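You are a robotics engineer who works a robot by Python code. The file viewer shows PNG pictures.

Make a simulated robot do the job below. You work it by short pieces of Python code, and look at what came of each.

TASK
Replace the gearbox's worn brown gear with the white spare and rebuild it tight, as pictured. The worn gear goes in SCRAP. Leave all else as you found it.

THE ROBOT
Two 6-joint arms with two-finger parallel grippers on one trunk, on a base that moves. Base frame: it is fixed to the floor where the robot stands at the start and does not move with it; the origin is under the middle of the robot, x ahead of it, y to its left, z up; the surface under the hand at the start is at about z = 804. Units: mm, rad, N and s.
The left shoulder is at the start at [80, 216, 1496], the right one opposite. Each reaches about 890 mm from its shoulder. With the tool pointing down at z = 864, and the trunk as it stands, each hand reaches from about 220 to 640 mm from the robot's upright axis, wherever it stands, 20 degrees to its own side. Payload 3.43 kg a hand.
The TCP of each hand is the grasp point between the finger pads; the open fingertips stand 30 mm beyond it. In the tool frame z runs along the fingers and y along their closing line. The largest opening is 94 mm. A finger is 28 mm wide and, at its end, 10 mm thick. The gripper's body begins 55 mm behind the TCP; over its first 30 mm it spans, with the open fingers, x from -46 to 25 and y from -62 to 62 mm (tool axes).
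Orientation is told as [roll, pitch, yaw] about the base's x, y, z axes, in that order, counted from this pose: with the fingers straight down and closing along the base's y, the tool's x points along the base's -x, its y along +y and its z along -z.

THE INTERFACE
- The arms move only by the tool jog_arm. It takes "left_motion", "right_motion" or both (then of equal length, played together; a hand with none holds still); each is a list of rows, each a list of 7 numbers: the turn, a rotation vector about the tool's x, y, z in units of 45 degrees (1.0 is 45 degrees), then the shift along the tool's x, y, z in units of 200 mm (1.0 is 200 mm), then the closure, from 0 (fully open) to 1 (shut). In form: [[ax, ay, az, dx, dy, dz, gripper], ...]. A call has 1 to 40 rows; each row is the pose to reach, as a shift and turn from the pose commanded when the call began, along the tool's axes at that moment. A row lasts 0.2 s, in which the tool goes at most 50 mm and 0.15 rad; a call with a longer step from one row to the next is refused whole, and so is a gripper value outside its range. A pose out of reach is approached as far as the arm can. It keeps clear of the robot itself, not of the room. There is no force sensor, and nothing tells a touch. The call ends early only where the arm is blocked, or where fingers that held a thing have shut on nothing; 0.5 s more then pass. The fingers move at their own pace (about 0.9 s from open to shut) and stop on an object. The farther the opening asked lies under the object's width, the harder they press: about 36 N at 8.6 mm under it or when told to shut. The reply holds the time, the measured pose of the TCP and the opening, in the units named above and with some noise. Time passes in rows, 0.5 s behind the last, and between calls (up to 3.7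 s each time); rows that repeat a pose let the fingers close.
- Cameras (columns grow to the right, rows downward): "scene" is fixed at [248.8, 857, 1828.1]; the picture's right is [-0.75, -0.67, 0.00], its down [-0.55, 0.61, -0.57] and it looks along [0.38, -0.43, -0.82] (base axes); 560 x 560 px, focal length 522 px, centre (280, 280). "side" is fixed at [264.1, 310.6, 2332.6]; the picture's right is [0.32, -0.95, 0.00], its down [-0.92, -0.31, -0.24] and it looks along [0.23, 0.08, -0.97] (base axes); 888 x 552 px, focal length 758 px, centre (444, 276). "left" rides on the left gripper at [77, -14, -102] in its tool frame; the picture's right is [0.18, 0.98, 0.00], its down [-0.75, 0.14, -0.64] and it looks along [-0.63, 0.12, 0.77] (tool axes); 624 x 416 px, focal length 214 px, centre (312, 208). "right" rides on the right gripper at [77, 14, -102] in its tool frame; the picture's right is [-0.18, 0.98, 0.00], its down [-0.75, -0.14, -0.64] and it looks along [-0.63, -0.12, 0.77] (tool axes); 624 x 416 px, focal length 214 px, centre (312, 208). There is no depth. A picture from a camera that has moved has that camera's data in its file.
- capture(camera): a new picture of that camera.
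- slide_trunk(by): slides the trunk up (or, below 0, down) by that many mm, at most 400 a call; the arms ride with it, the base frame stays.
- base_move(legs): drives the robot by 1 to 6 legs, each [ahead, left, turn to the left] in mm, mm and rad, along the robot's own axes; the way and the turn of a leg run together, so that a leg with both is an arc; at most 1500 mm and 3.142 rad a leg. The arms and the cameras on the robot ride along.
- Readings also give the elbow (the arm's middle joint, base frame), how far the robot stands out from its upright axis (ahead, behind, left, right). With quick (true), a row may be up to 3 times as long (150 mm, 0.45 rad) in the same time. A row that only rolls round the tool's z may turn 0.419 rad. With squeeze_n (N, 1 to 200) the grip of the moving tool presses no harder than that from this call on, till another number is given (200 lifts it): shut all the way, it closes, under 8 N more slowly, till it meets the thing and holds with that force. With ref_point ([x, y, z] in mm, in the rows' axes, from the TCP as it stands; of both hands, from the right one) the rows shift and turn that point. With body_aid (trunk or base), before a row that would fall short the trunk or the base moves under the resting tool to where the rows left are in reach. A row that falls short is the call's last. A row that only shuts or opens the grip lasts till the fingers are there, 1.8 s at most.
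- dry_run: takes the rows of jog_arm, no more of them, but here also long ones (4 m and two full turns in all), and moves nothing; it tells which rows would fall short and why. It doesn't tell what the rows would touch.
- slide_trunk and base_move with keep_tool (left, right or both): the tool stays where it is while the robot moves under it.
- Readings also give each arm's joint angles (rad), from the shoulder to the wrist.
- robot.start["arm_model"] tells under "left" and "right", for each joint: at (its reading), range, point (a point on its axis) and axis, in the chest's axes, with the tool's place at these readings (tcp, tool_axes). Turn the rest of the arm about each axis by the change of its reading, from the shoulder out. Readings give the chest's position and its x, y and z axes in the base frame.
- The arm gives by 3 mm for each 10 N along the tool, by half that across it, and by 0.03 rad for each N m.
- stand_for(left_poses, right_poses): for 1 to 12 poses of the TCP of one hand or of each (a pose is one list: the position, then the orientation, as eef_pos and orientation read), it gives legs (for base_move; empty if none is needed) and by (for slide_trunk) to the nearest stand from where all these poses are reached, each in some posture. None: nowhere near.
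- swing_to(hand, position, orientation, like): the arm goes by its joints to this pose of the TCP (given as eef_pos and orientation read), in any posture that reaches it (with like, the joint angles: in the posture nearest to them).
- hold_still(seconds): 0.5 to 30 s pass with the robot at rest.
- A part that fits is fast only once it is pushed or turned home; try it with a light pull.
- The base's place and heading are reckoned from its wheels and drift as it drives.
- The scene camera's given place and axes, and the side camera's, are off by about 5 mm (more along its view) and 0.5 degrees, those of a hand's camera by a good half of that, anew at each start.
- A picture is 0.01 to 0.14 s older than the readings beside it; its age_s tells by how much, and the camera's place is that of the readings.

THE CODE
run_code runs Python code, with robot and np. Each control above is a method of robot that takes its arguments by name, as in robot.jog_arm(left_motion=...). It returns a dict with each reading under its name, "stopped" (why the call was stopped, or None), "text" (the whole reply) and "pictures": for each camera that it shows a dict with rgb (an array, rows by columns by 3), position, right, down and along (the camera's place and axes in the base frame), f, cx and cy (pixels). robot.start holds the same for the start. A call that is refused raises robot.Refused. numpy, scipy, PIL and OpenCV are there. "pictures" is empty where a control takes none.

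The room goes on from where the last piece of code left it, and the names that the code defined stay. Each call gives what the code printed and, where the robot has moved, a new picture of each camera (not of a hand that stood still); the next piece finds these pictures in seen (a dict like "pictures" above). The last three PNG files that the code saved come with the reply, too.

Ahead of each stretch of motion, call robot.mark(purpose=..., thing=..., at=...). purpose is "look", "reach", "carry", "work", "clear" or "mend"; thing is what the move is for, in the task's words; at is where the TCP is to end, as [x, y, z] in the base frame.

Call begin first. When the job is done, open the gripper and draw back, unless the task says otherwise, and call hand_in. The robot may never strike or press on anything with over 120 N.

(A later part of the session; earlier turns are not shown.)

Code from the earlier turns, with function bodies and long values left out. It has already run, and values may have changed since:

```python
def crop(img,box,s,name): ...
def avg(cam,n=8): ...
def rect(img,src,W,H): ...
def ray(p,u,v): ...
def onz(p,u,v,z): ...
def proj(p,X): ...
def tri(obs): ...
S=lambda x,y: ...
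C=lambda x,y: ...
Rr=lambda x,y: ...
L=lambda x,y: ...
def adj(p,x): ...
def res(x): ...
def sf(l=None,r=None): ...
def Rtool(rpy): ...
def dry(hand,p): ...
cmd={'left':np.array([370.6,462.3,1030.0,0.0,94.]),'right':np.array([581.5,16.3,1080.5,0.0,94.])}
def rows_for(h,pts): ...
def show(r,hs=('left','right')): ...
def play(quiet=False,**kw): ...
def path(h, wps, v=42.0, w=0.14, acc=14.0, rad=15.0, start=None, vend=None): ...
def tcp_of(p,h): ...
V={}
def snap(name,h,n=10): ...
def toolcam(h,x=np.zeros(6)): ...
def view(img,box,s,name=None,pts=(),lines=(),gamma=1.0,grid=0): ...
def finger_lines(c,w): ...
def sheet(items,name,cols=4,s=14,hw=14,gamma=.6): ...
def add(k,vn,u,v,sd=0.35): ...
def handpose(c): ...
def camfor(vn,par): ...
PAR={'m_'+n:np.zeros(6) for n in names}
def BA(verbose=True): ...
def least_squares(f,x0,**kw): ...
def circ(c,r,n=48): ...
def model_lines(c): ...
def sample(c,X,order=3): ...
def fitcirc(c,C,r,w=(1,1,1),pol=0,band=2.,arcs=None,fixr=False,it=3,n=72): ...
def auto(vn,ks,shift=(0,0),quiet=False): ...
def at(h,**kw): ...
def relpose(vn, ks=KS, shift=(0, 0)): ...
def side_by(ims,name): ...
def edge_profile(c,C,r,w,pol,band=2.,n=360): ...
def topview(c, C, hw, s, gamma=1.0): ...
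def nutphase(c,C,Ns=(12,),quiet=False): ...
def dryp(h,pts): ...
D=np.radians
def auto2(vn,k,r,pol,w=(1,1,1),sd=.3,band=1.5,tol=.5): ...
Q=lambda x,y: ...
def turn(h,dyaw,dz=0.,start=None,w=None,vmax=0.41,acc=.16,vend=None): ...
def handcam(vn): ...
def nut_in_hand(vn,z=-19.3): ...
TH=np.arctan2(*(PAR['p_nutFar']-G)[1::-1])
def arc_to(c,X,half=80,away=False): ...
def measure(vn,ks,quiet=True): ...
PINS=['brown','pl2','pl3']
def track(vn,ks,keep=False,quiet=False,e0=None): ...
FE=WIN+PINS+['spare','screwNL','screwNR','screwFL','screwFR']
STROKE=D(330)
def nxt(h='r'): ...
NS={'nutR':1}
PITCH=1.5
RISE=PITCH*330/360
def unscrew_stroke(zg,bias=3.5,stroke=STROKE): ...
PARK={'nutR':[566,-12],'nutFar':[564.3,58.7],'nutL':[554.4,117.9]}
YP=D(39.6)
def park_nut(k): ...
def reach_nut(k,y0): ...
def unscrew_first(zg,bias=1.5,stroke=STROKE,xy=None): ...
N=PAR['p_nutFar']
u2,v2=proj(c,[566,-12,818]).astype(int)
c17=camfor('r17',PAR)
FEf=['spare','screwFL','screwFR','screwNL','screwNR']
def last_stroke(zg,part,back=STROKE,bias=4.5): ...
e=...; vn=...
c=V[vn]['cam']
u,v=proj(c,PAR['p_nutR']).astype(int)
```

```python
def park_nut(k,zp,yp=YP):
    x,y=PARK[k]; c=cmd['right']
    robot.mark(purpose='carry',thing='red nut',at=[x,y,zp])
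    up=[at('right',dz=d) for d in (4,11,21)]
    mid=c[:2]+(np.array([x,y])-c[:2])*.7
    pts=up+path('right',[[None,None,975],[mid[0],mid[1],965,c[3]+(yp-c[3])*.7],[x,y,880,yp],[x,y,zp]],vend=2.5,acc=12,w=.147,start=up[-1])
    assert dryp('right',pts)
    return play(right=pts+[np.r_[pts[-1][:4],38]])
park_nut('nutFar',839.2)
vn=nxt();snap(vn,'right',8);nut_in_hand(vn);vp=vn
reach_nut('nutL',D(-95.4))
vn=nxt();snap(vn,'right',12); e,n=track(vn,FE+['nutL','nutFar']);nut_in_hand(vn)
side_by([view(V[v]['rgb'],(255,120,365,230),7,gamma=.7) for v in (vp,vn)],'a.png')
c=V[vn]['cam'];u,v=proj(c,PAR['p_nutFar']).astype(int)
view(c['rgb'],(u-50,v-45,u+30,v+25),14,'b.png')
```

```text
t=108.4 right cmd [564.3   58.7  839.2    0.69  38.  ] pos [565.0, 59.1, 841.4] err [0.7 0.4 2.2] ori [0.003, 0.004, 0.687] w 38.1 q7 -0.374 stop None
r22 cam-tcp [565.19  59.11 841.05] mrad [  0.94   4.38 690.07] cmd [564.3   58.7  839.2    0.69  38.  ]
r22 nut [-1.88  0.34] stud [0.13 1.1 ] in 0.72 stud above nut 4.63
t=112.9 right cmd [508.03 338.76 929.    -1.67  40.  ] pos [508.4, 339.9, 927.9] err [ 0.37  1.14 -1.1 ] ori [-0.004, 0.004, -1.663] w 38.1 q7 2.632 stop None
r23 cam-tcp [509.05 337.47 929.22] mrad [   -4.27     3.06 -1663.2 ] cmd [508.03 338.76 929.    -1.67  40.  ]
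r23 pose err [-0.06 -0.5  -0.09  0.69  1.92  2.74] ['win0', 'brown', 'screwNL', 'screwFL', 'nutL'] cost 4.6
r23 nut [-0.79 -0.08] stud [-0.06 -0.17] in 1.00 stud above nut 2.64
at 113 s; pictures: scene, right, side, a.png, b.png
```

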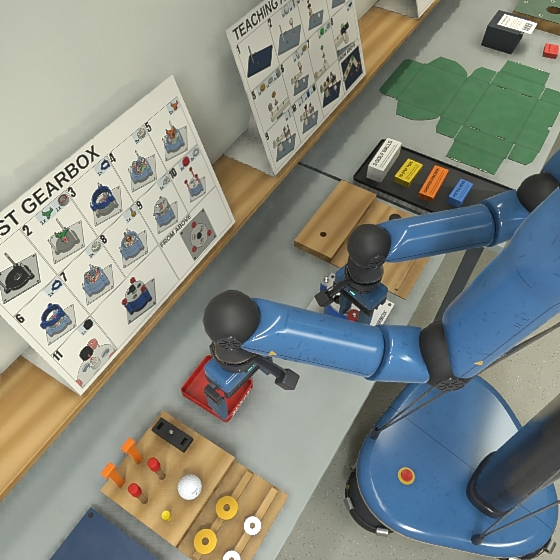

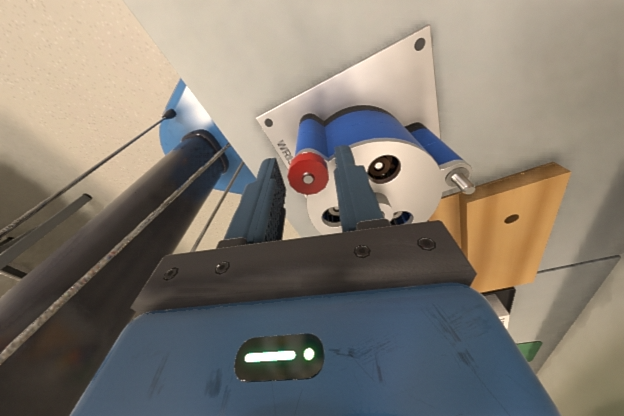

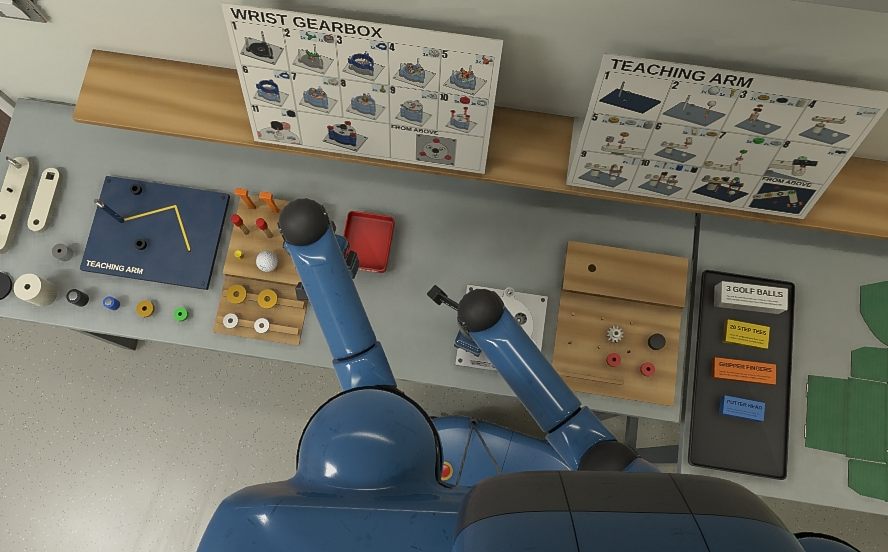

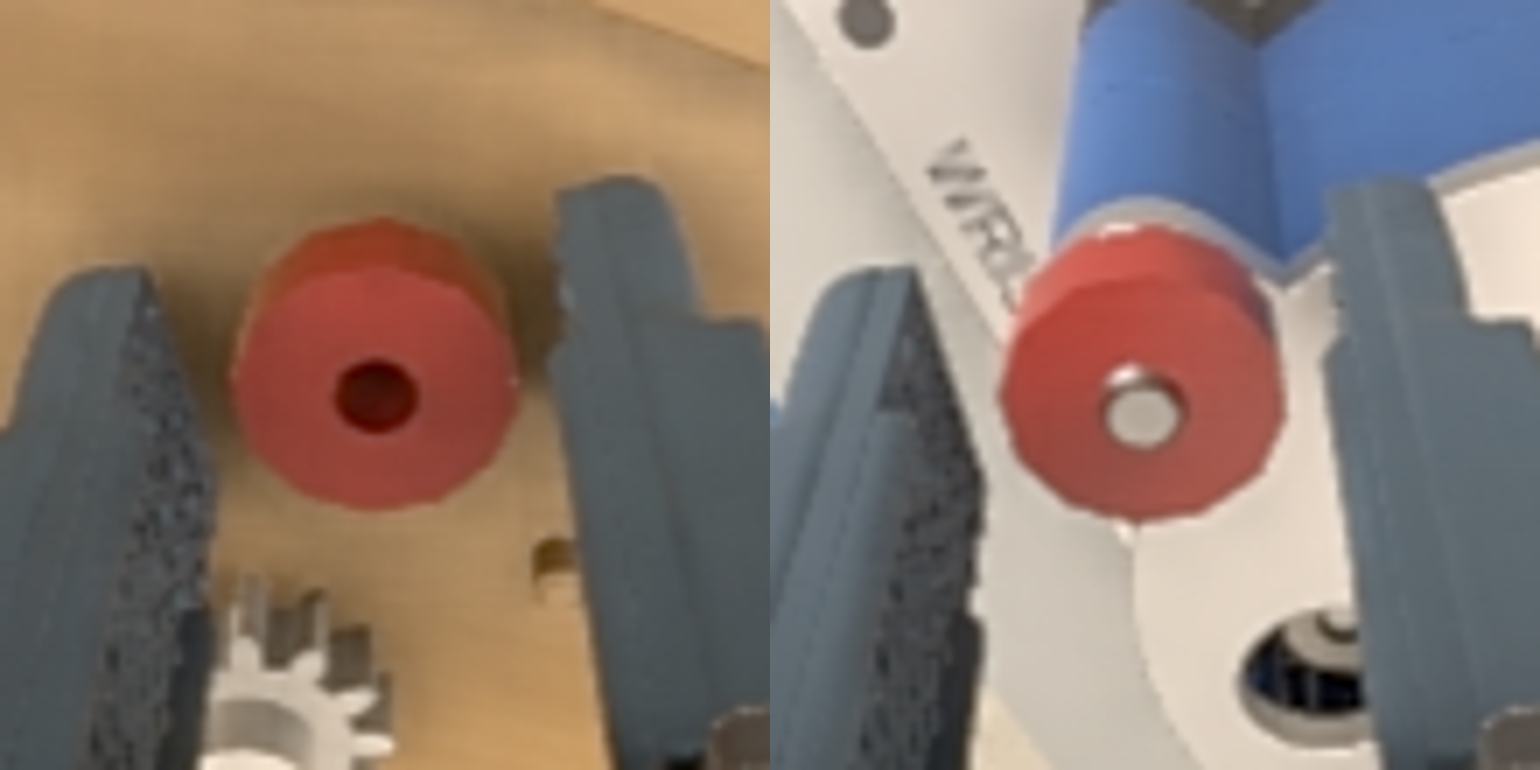

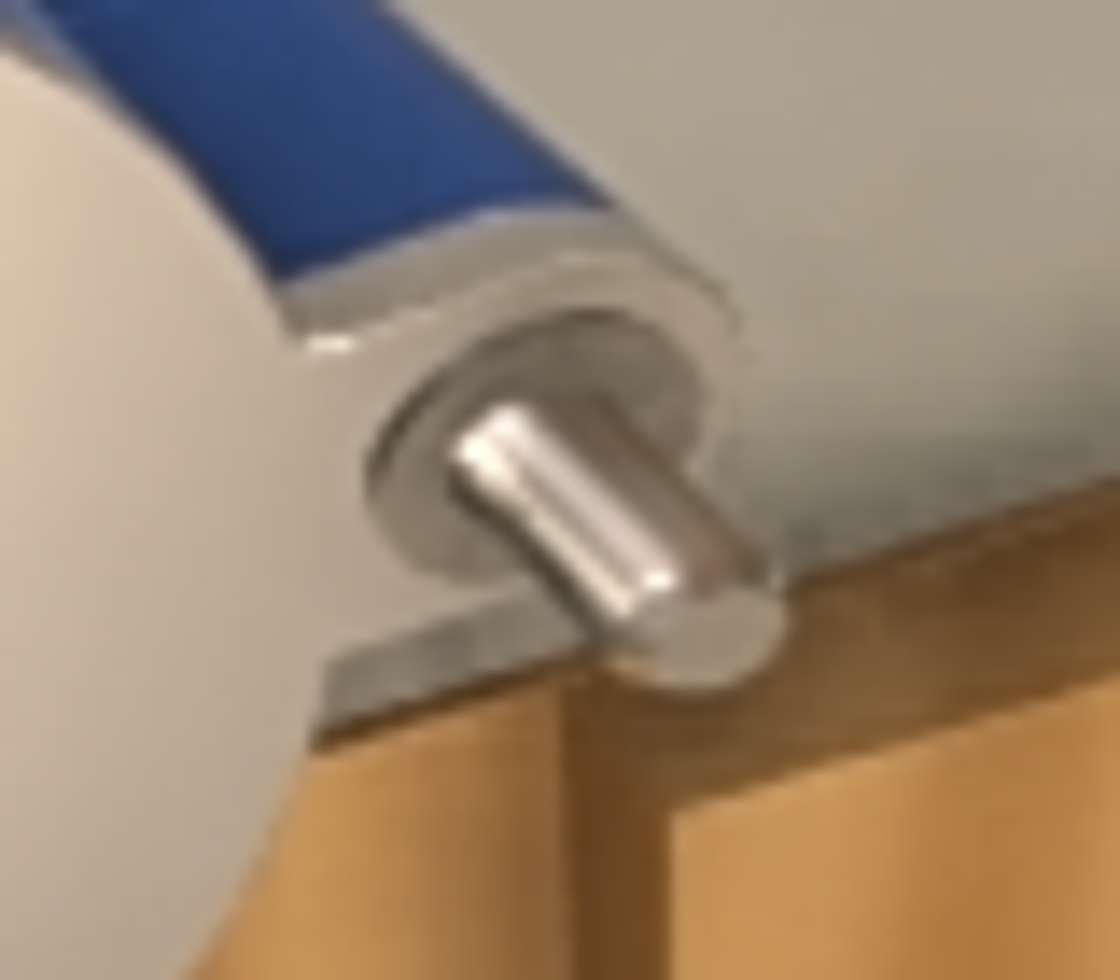

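```python
N=PAR['p_nutL'];robot.mark(purpose='work',thing='red nut (left)',at=[N[0],N[1],939])
S3=D(300);R3=PITCH*300/360
unscrew_first(928.7,stroke=S3)
vn=nxt();snap(vn,'right',10); e,n=track(vn,FE+['nutFar','nutR'],e0=[0,0,-1,0,0,0]); nut_in_hand(vn)
for k in range(1,5):
    unscrew_stroke(928.7+R3*k,bias=1.5 if k<4 else 4.5,stroke=S3)
vn=nxt();snap(vn,'right',10); e,n=track(vn,FE+['nutFar','nutR'],e0=[0,0,-1,0,0,0]); nut_in_hand(vn)
```

```text
t=117.1 right cmd [508.03 338.76 931.45   3.57   0.  ] pos [509.3, 339.2, 929.8] err [ 1.27  0.44 -1.65] ori [-0.002, -0.002, -2.713] w 26.0 q7 -2.602 stop None
r24 cam-tcp [509.16 338.26 929.24] mrad [   -2.56    -2.56 -2710.34] cmd [508.03 338.76 931.45   3.57   0.  ]
r24 pose err [-0.12 -0.07 -2.32  0.74 -0.27  1.98] ['win0', 'win1', 'win2', 'brown', 'pl2', 'pl3', 'screwNL', 'nutR'] cost 5.6
r24 nut [0.86 0.14] stud [ 0.39 -0.05] in 1.00 stud above nut 0.77
t=125.0 right cmd [508.03 338.76 932.7    3.57   0.  ] pos [509.1, 338.7, 932.3] err [ 1.07 -0.06 -0.4 ] ori [-0.001, -0.001, -2.711] w 26.0 q7 -2.606 stop None
t=133.1 right cmd [508.03 338.76 933.95   3.57   0.  ] pos [509.0, 339.1, 931.6] err [ 0.97  0.34 -2.35] ori [-0.001, -0.002, -2.709] w 26.0 q7 -2.602 stop None
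t=141.0 right cmd [508.03 338.76 935.2    3.57   0.  ] pos [509.2, 339.2, 931.8] err [ 1.17  0.44 -3.4 ] ori [0.0, 0.002, -2.712] w 26.0 q7 -2.601 stop None
t=149.2 right cmd [508.03 338.76 939.45   3.57   0.  ] pos [509.9, 339.5, 939.8] err [1.87 0.74 0.35] ori [0.0, -0.006, -2.714] w 26.0 q7 -2.602 stop None
r25 cam-tcp [510.31 338.23 939.98] mrad [   -2.05    -4.63 -2709.1 ] cmd [508.03 338.76 939.45   3.57   0.  ]
r25 pose err [0.73 0.92 0.22 0.   0.42 1.92] ['win0', 'win1', 'win2', 'brown', 'pl2', 'pl3', 'screwNL', 'nutR'] cost 6.0
r25 nut [0.03 0.18] stud [ 1.33 -0.77] in 0.65 stud above nut 3.52
at 149 s; pictures: scene, right, side
```

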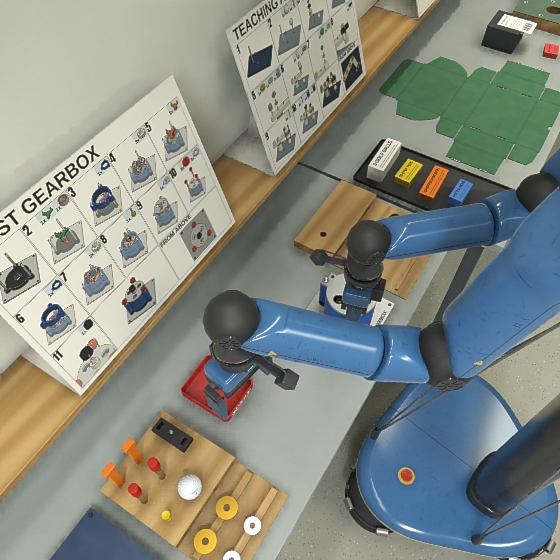

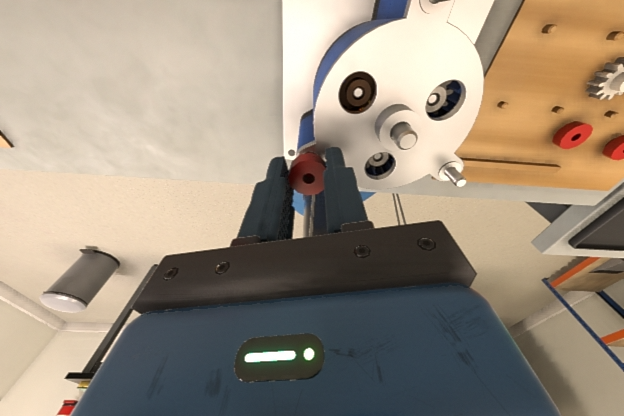

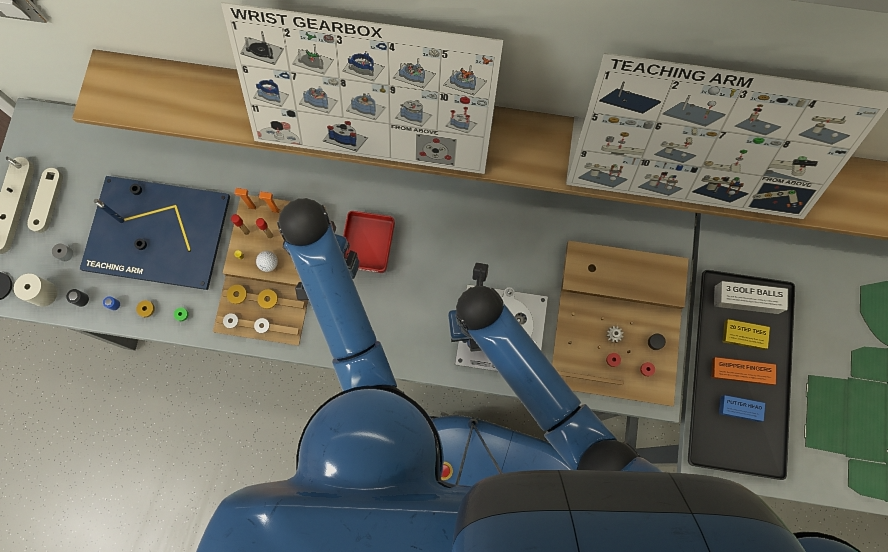

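```python
PARKYAW={'nutR':YP,'nutFar':YP,'nutL':D(99.6)}
park_nut('nutL',837.8,D(99.6))
vn=nxt();snap(vn,'right',8);nut_in_hand(vn);vp=vn
G=(PAR['p_nutL']+PAR['p_nutR']+PAR['p_nutFar'])/3
c=cmd['right'];mid=c[:2]+(G[:2]-c[:2])*.2
pts=path('right',[[None,None,872],[mid[0],mid[1],975,D(58),42],[G[0],G[1],980,TH,42],[G[0],G[1],926,TH,42]],rad=15,vend=6,w=.147)
assert dryp('right',pts)
robot.mark(purpose='reach',thing='gearbox lid',at=[G[0],G[1],926])
play(right=pts)
vn=nxt();snap(vn,'right',14); e,n=track(vn,FE+['nutL','nutR'],keep=True)
view(V[vn]['rgb'],(170,40,440,250),5.5,'a.png',gamma=1.1)
```

```text
t=153.8 right cmd [554.4  117.9  837.8    1.74  38.  ] pos [553.8, 117.1, 835.7] err [-0.6 -0.8 -2.1] ori [-0.006, -0.001, 1.735] w 38.0 q7 -1.25 stop None
r26 cam-tcp [552.4  116.06 837.22] mrad [  -5.41    0.81 1736.06] cmd [554.4  117.9  837.8    1.74  38.  ]
r26 nut [ 1.29 -0.36] stud [0.26 0.09] in 0.97 stud above nut -0.10
t=157.4 right cmd [548.56 289.49 926.     0.17  42.  ] pos [550.4, 288.3, 925.7] err [ 1.84 -1.19 -0.3 ] ori [0.003, 0.002, 0.165] w 41.1 q7 0.667 stop None
r27 cam-tcp [549.09 288.   925.71] mrad [  3.33   3.08 166.  ] cmd [548.56 289.49 926.     0.17  42.  ]
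r27 pose err [ 0.18 -0.66 -1.18  2.6   1.89 -0.27] ['win1', 'pl2', 'spare', 'screwNL', 'screwNR', 'nutL', 'nutR'] cost 6.8
at 157 s; pictures: scene, right, side, a.png
```

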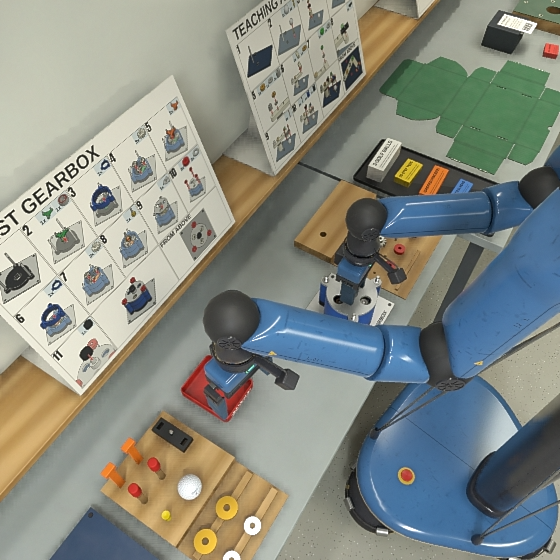

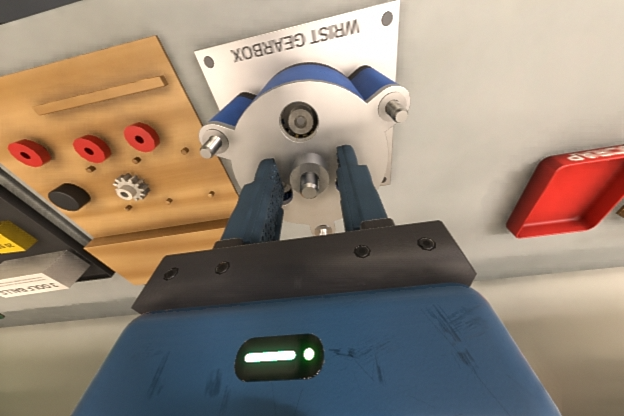

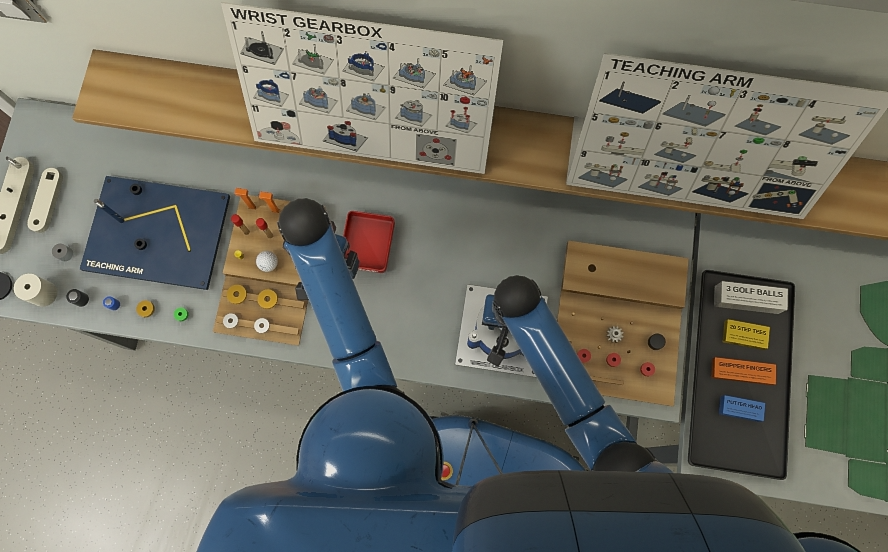

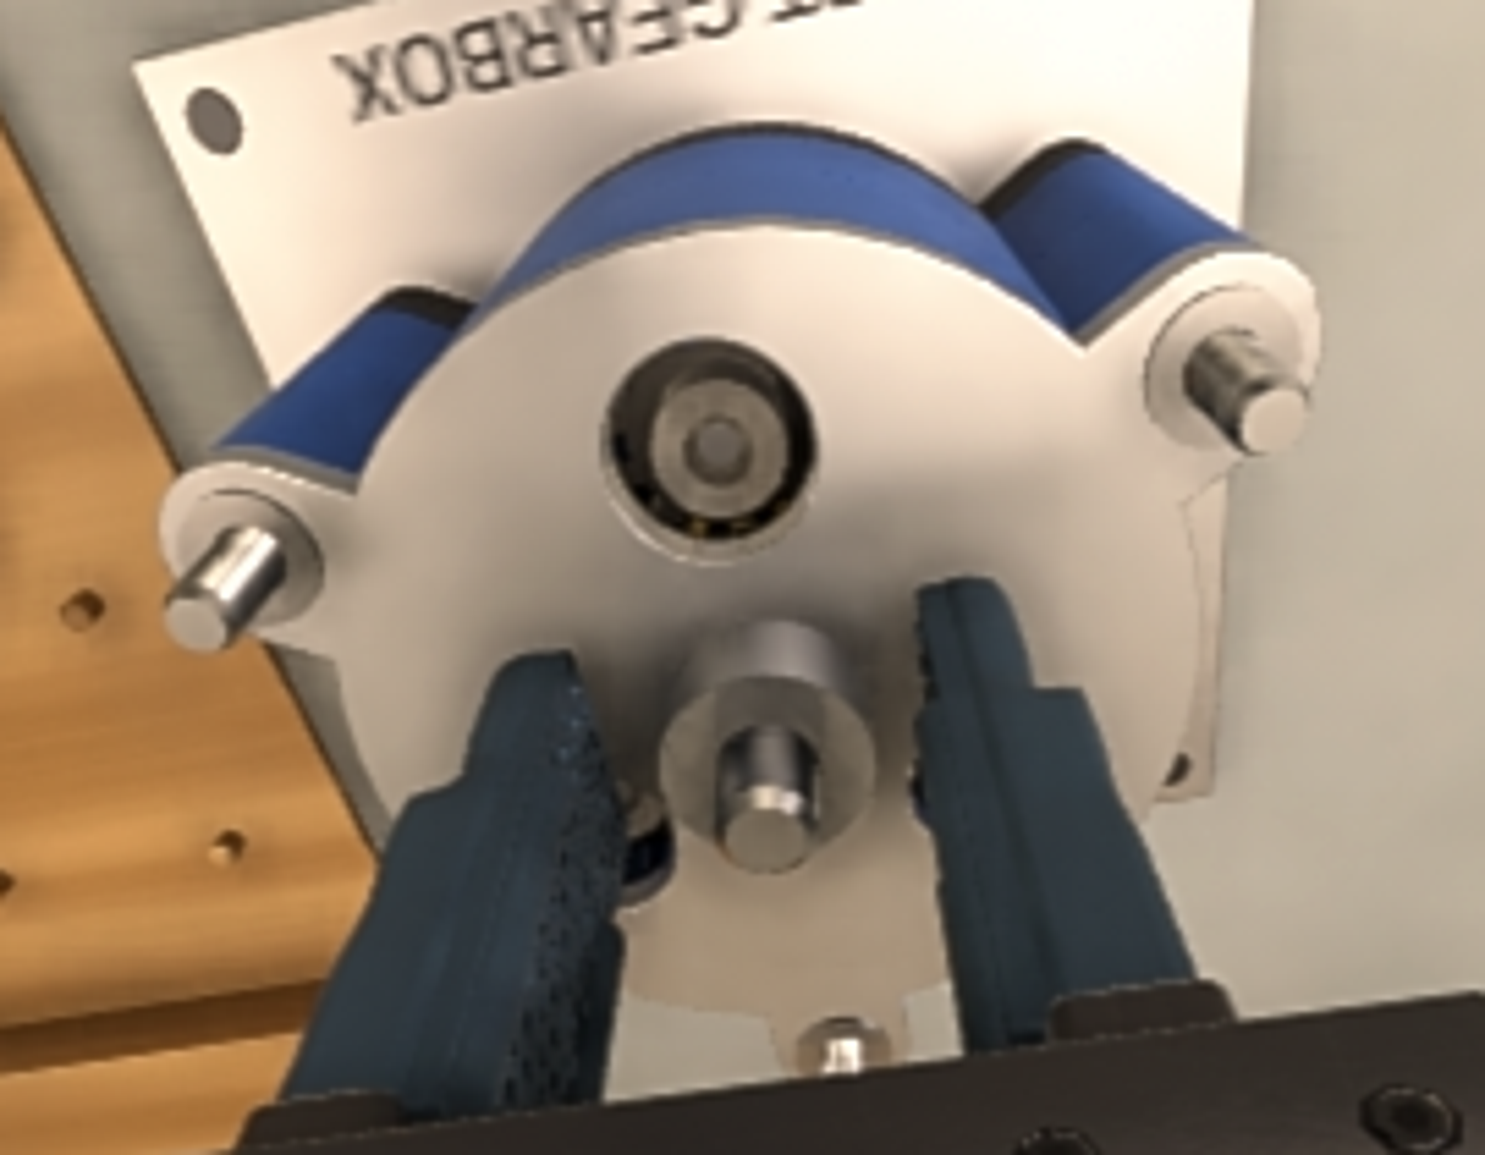

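```python
robot.mark(purpose='carry',thing='gearbox lid with its washers',at=[590,-165,985])
p0=at('right',dy=.6,dx=-.2)
play(right=[p0,np.r_[p0[:4],0]])
LID_GRASP=cmd['right'].copy()
vn=nxt();snap(vn,'right',14); e,n=track(vn,FE+['nutL','nutR'],keep=True);VLID=vn
play(right=[at('right',dz=d) for d in (1.5,3.5,6,8)])
vn=nxt();snap(vn,'right',14); e,n=track(vn,FEf+['nutL','nutR'])
a,b=[view(V[v]['rgb'],(185,65,425,245),3.4,gamma=1.1) for v in (VLID,vn)];side_by([a,b],'a.png')
```

```text
t=158.2 right cmd [548.36 290.09 926.     0.17   0.  ] pos [549.0, 289.2, 923.5] err [ 0.64 -0.89 -2.5 ] ori [0.003, 0.002, 0.165] w 25.5 q7 0.667 stop None
r28 cam-tcp [548.04 290.47 924.76] mrad [  4.12   2.37 165.7 ] cmd [548.36 290.09 926.     0.17   0.  ]
r28 pose err [-0.01 -0.66 -0.94  2.72  1.32  0.12] ['win1', 'pl2', 'spare', 'screwNL', 'screwNR', 'nutL', 'nutR'] cost 3.4
t=159.2 right cmd [548.36 290.09 934.     0.17   0.  ] pos [549.8, 289.7, 932.0] err [ 1.44 -0.39 -2.  ] ori [0.003, 0.003, 0.165] w 25.4 q7 0.668 stop None
r29 cam-tcp [549.27 289.88 932.86] mrad [  3.51   2.29 164.08] cmd [548.36 290.09 934.     0.17   0.  ]
r29 pose err [ 0.46  0.24 -1.33  2.05  1.82  0.11] ['spare', 'screwNL', 'screwNR', 'nutL', 'nutR'] cost 1.4
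at 159 s; pictures: scene, right, side, a.png
```

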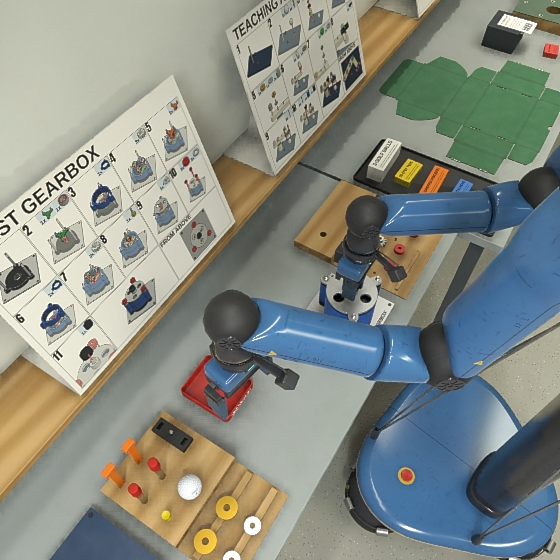

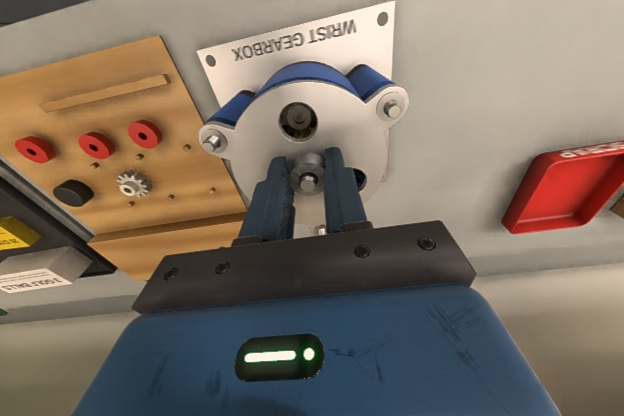

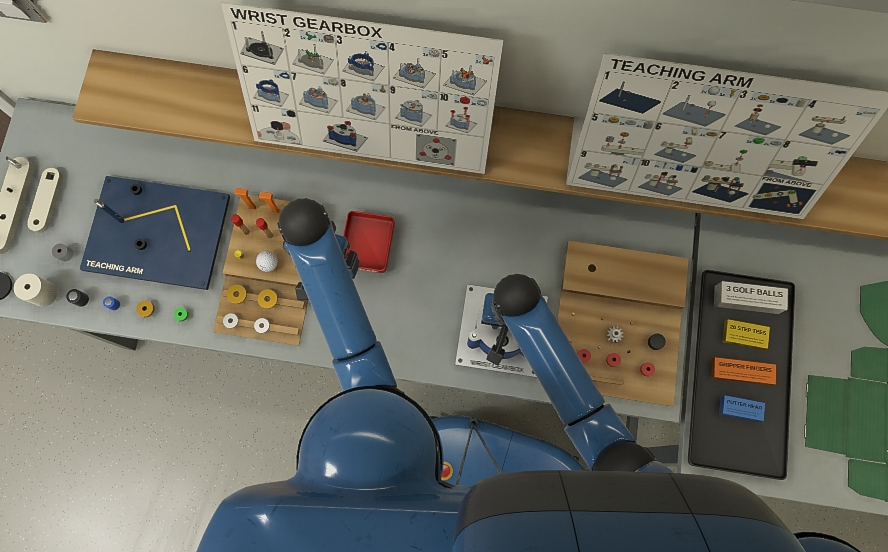

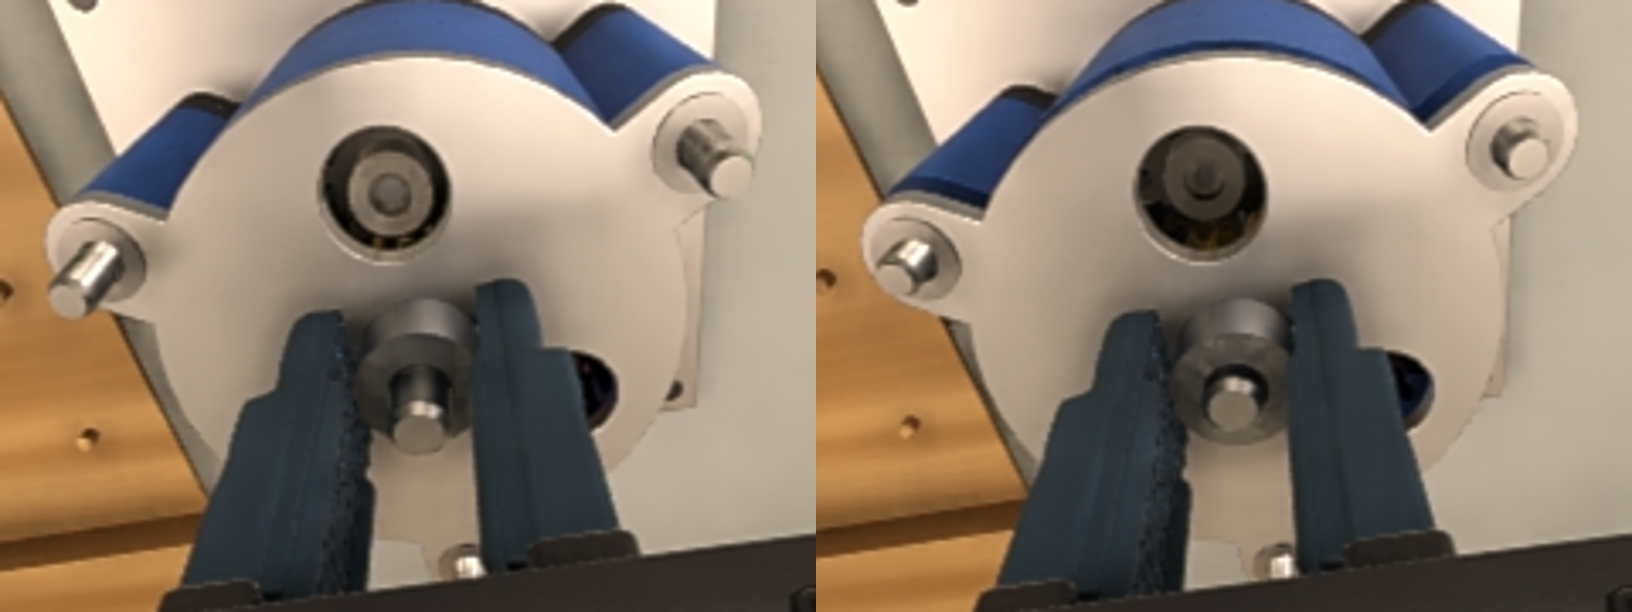

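```python
play(right=[at('right',x=548.2,y=289.7,dz=d) for d in (2,4.5,7,9.5,12,15,18,22,26,30,35,40,44,46)])
vn=nxt();snap(vn,'right',14); e,n=track(vn,FEf[:1]+['screwNL','screwNR']);VUP=vn
view(V[vn]['rgb'],(185,45,425,245),6,'a.png',gamma=1.1)
```

```text
t=162.3 right cmd [548.2  289.7  980.     0.17   0.  ] pos [550.7, 291.0, 980.1] err [2.5 1.3 0.1] ori [0.003, 0.002, 0.165] w 25.4 q7 0.668 stop None
r30 cam-tcp [549.45 290.55 979.42] mrad [  2.82   0.5  165.5 ] cmd [548.2  289.7  980.     0.17   0.  ]
r30 pose err [ 0.65  1.22 -0.54  0.87  0.02 -0.2 ] ['spare', 'screwNL', 'screwNR'] cost 0.9
at 162 s; pictures: scene, right, side, a.png
```

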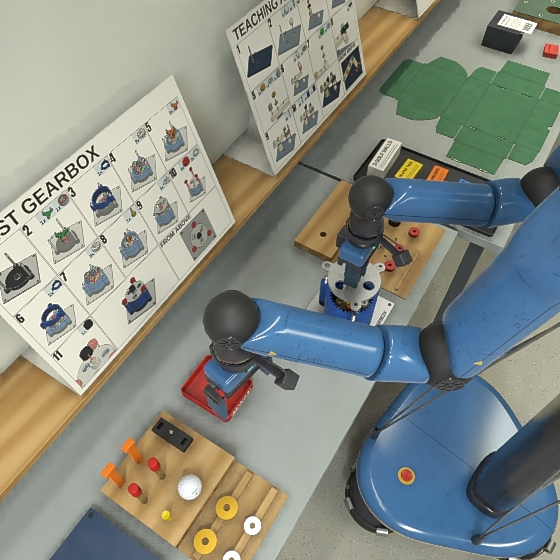

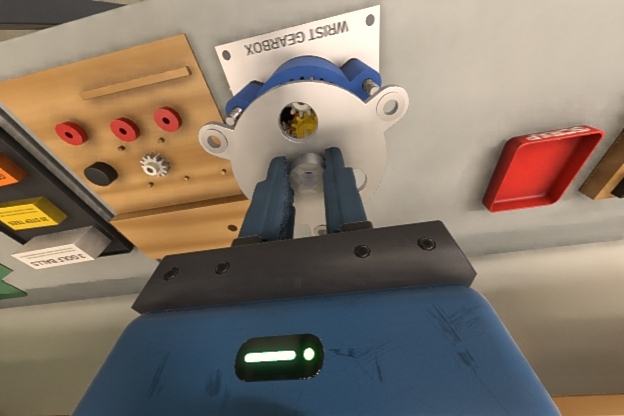

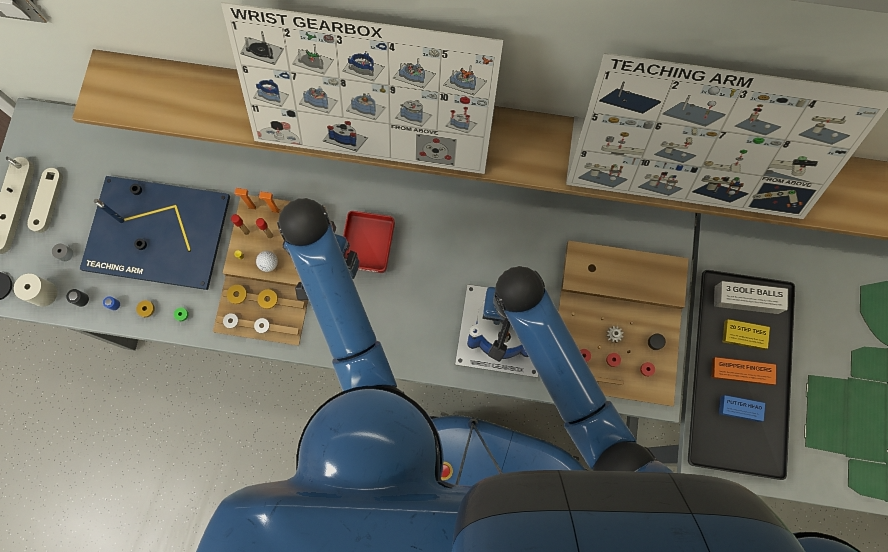

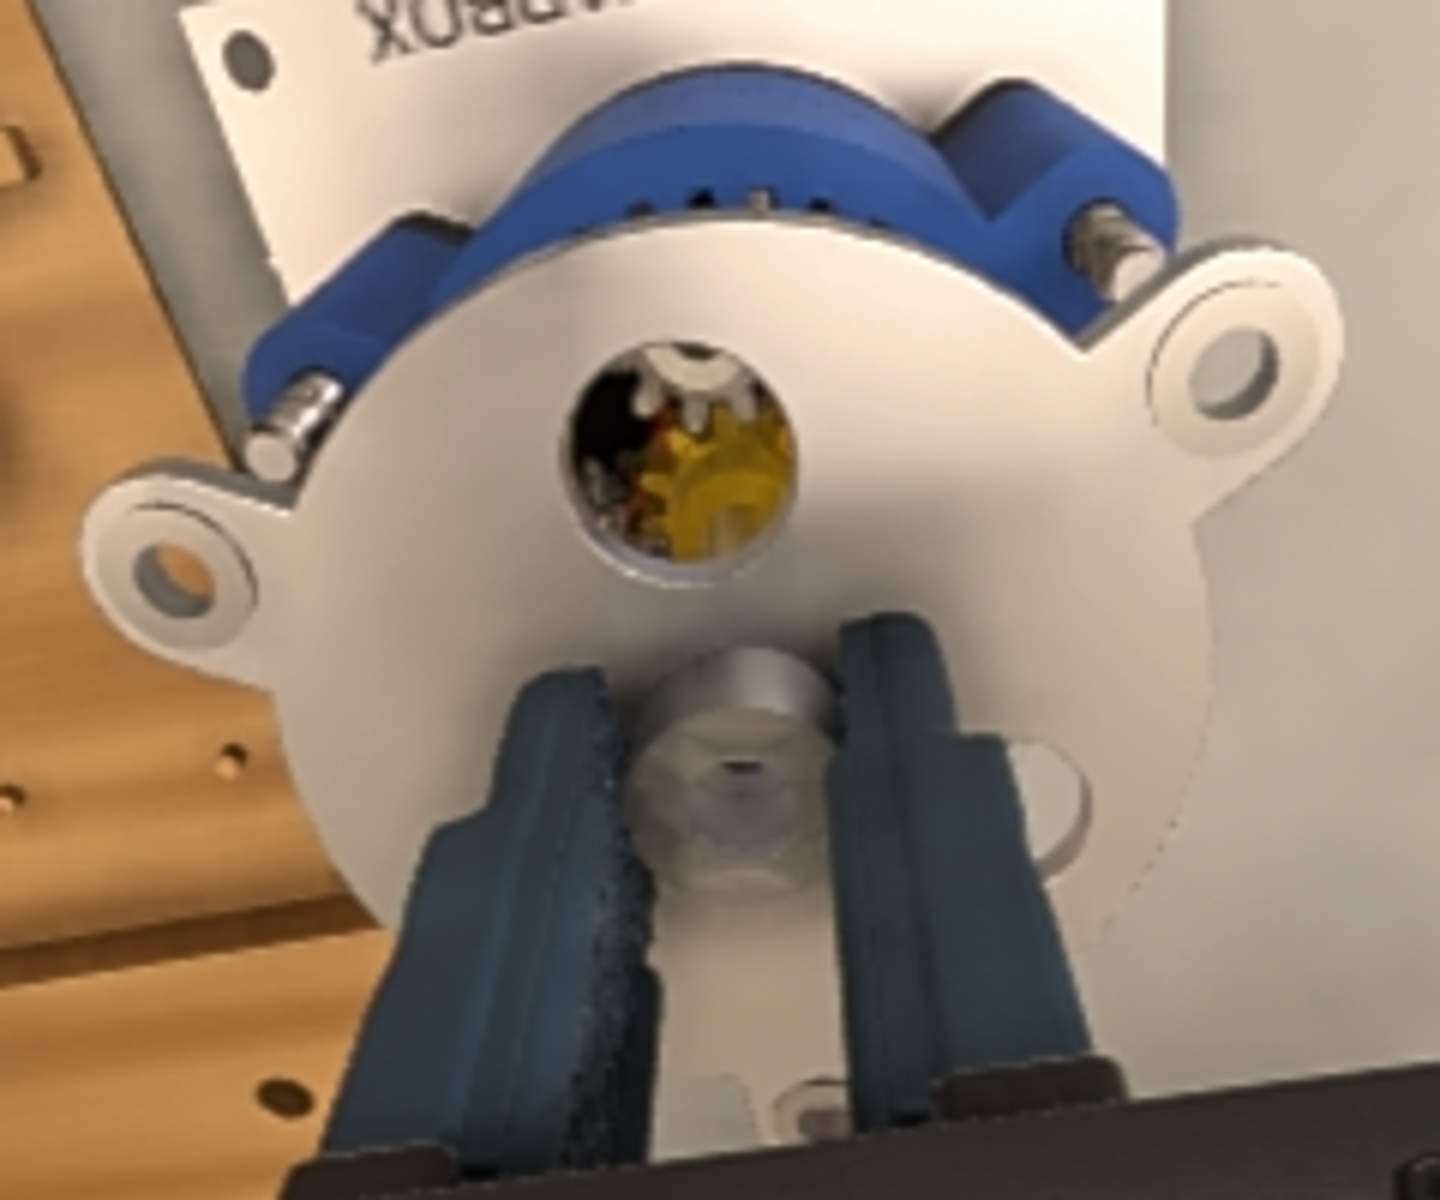

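```python
B=PAR['p_brown'];AB=np.arctan2(B[1]-G[1],B[0]-G[0]);print(np.degrees(AB),np.linalg.norm((B-G)[:2]))
UB=np.array([np.cos(AB),np.sin(AB)]);YB=AB-np.pi
pr=path('right',[[590,-165,982]],v=32,acc=5)
T=G[:2]+22*UB
pl=path('left',[[T[0],T[1],968,YB,30]],v=19,w=.112,acc=4)
print(len(pr),len(pl),min(np.linalg.norm(a[:2]-b[:2]) for a,b in zip(pr,pl)))
assert dryp('right',pr) and dryp('left',pl)
robot.mark(purpose='reach',thing='worn brown gear (the other hand holds the lid aside)',at=[T[0],T[1],968])
play(right=pr,left=pl)
vn=nxt();snap(vn,'right',10);VH=vn
vn=nxt('l');snap(vn,'left',14);VL1=vn
e,n=track(vn,PINS+FEf+['nutL','nutR','nutFar'],keep=True)
view(V[vn]['rgb'],(205,70,425,250),6.5,'a.png',gamma=.75)
snap('side2','side',4)
side_by([view(V[v]['rgb'],(185,65,425,245),3.4,gamma=1.1) for v in (VUP,VH)],'b.png')
```

```text
69.2862099147614 29.581130315571265
20 22 343.5818454681166
DRY left hand would fall short: row 17, 18, 19, 20, 21, 22 (row 17: the arm would meet the other arm; short by 3.0 mm and 0.017 rad; no clear posture reaches the last pose from here; it does with the base -71.0 mm ahead and -71.0 to the left; it does with the tool turned by [-0.471, -0.209, 0.0] rad about the base axes; with body_aid the robot looks for a place from which the rows are in reach)
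Traceback (most recent call last):
  File "code41", line 8, in <module>
    assert dryp('right',pr) and dryp('left',pl)
           ^^^^^^^^^^^^^^^^^^^^^^^^^^^^^^^^^^^^
AssertionError
at 162 s; pictures: scene, side
```

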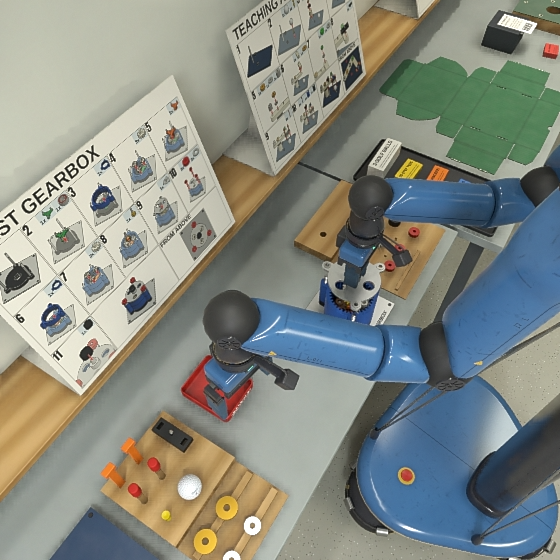

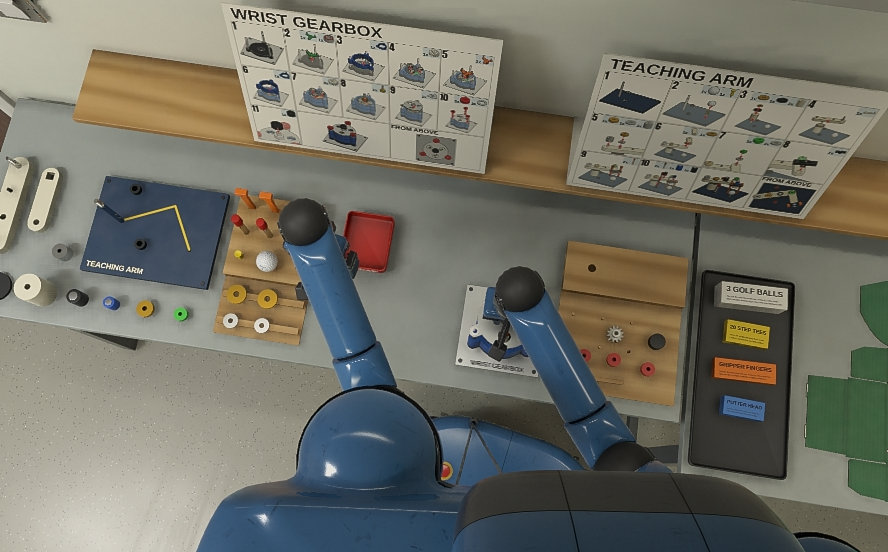

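```python
pr2=pr+[pr[-1]]*(len(pl)-len(pr))
t=robot.dry_run(right_motion=rows_for('right',pr2),left_motion=rows_for('left',pl))['text'];print(t)
robot.mark(purpose='reach',thing='worn brown gear (the other hand holds the lid aside)',at=[T[0],T[1],968])
if 'every row' in t: play(right=pr2,left=pl)
else:
    robot.mark(purpose='carry',thing='gearbox lid with its washers',at=[590,-165,982])
    play(right=pr)
    pl=path('left',[[T[0],T[1],968,YB,30]],w=.147,vend=8); assert dryp('left',pl)
    robot.mark(purpose='reach',thing='worn brown gear',at=[T[0],T[1],968])
    play(left=pl)
vn=nxt();snap(vn,'right',10);VH=vn
vn=nxt('l');snap(vn,'left',14);VL1=vn
e,n=track(vn,PINS+FEf+['nutL','nutR','nutFar'],keep=True)
view(V[vn]['rgb'],(205,70,425,250),6.5,'a.png',gamma=.75)
snap('side2','side',4)
side_by([view(V[v]['rgb'],(185,65,425,245),3.4,gamma=1.1) for v in (VUP,VH)],'b.png')
```

```text
every row is in reach
t=167.5 left cmd [556.34 310.07 968.    -1.93  30.  ] pos [558.0, 312.3, 967.3] err [ 1.66  2.23 -0.7 ] ori [-0.004, -0.002, -1.93] w 29.1 q7 -1.696 stop None
t=167.5 right cmd [ 590.   -165.    982.      0.17    0.  ] pos [590.3, -166.2, 981.2] err [ 0.3 -1.2 -0.8] ori [-0.001, -0.001, 0.166] w 25.4 q7 -0.501 stop None
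r31 cam-tcp [ 590.79 -164.28  982.03] mrad [ -0.84  -0.15 167.18] cmd [ 590.   -165.    982.      0.17    0.  ]
l32 cam-tcp [559.52 312.36 965.94] mrad [   -3.45    -3.84 -1930.74] cmd [556.34 310.07 968.    -1.93  30.  ]
l32 pose err [ 1.2   0.47 -0.75  0.75  1.63  3.02] ['brown', 'pl3', 'screwFL', 'screwFR', 'screwNL', 'nutR'] cost 2.2
at 167 s; pictures: scene, right, left, side, a.png, b.png
```

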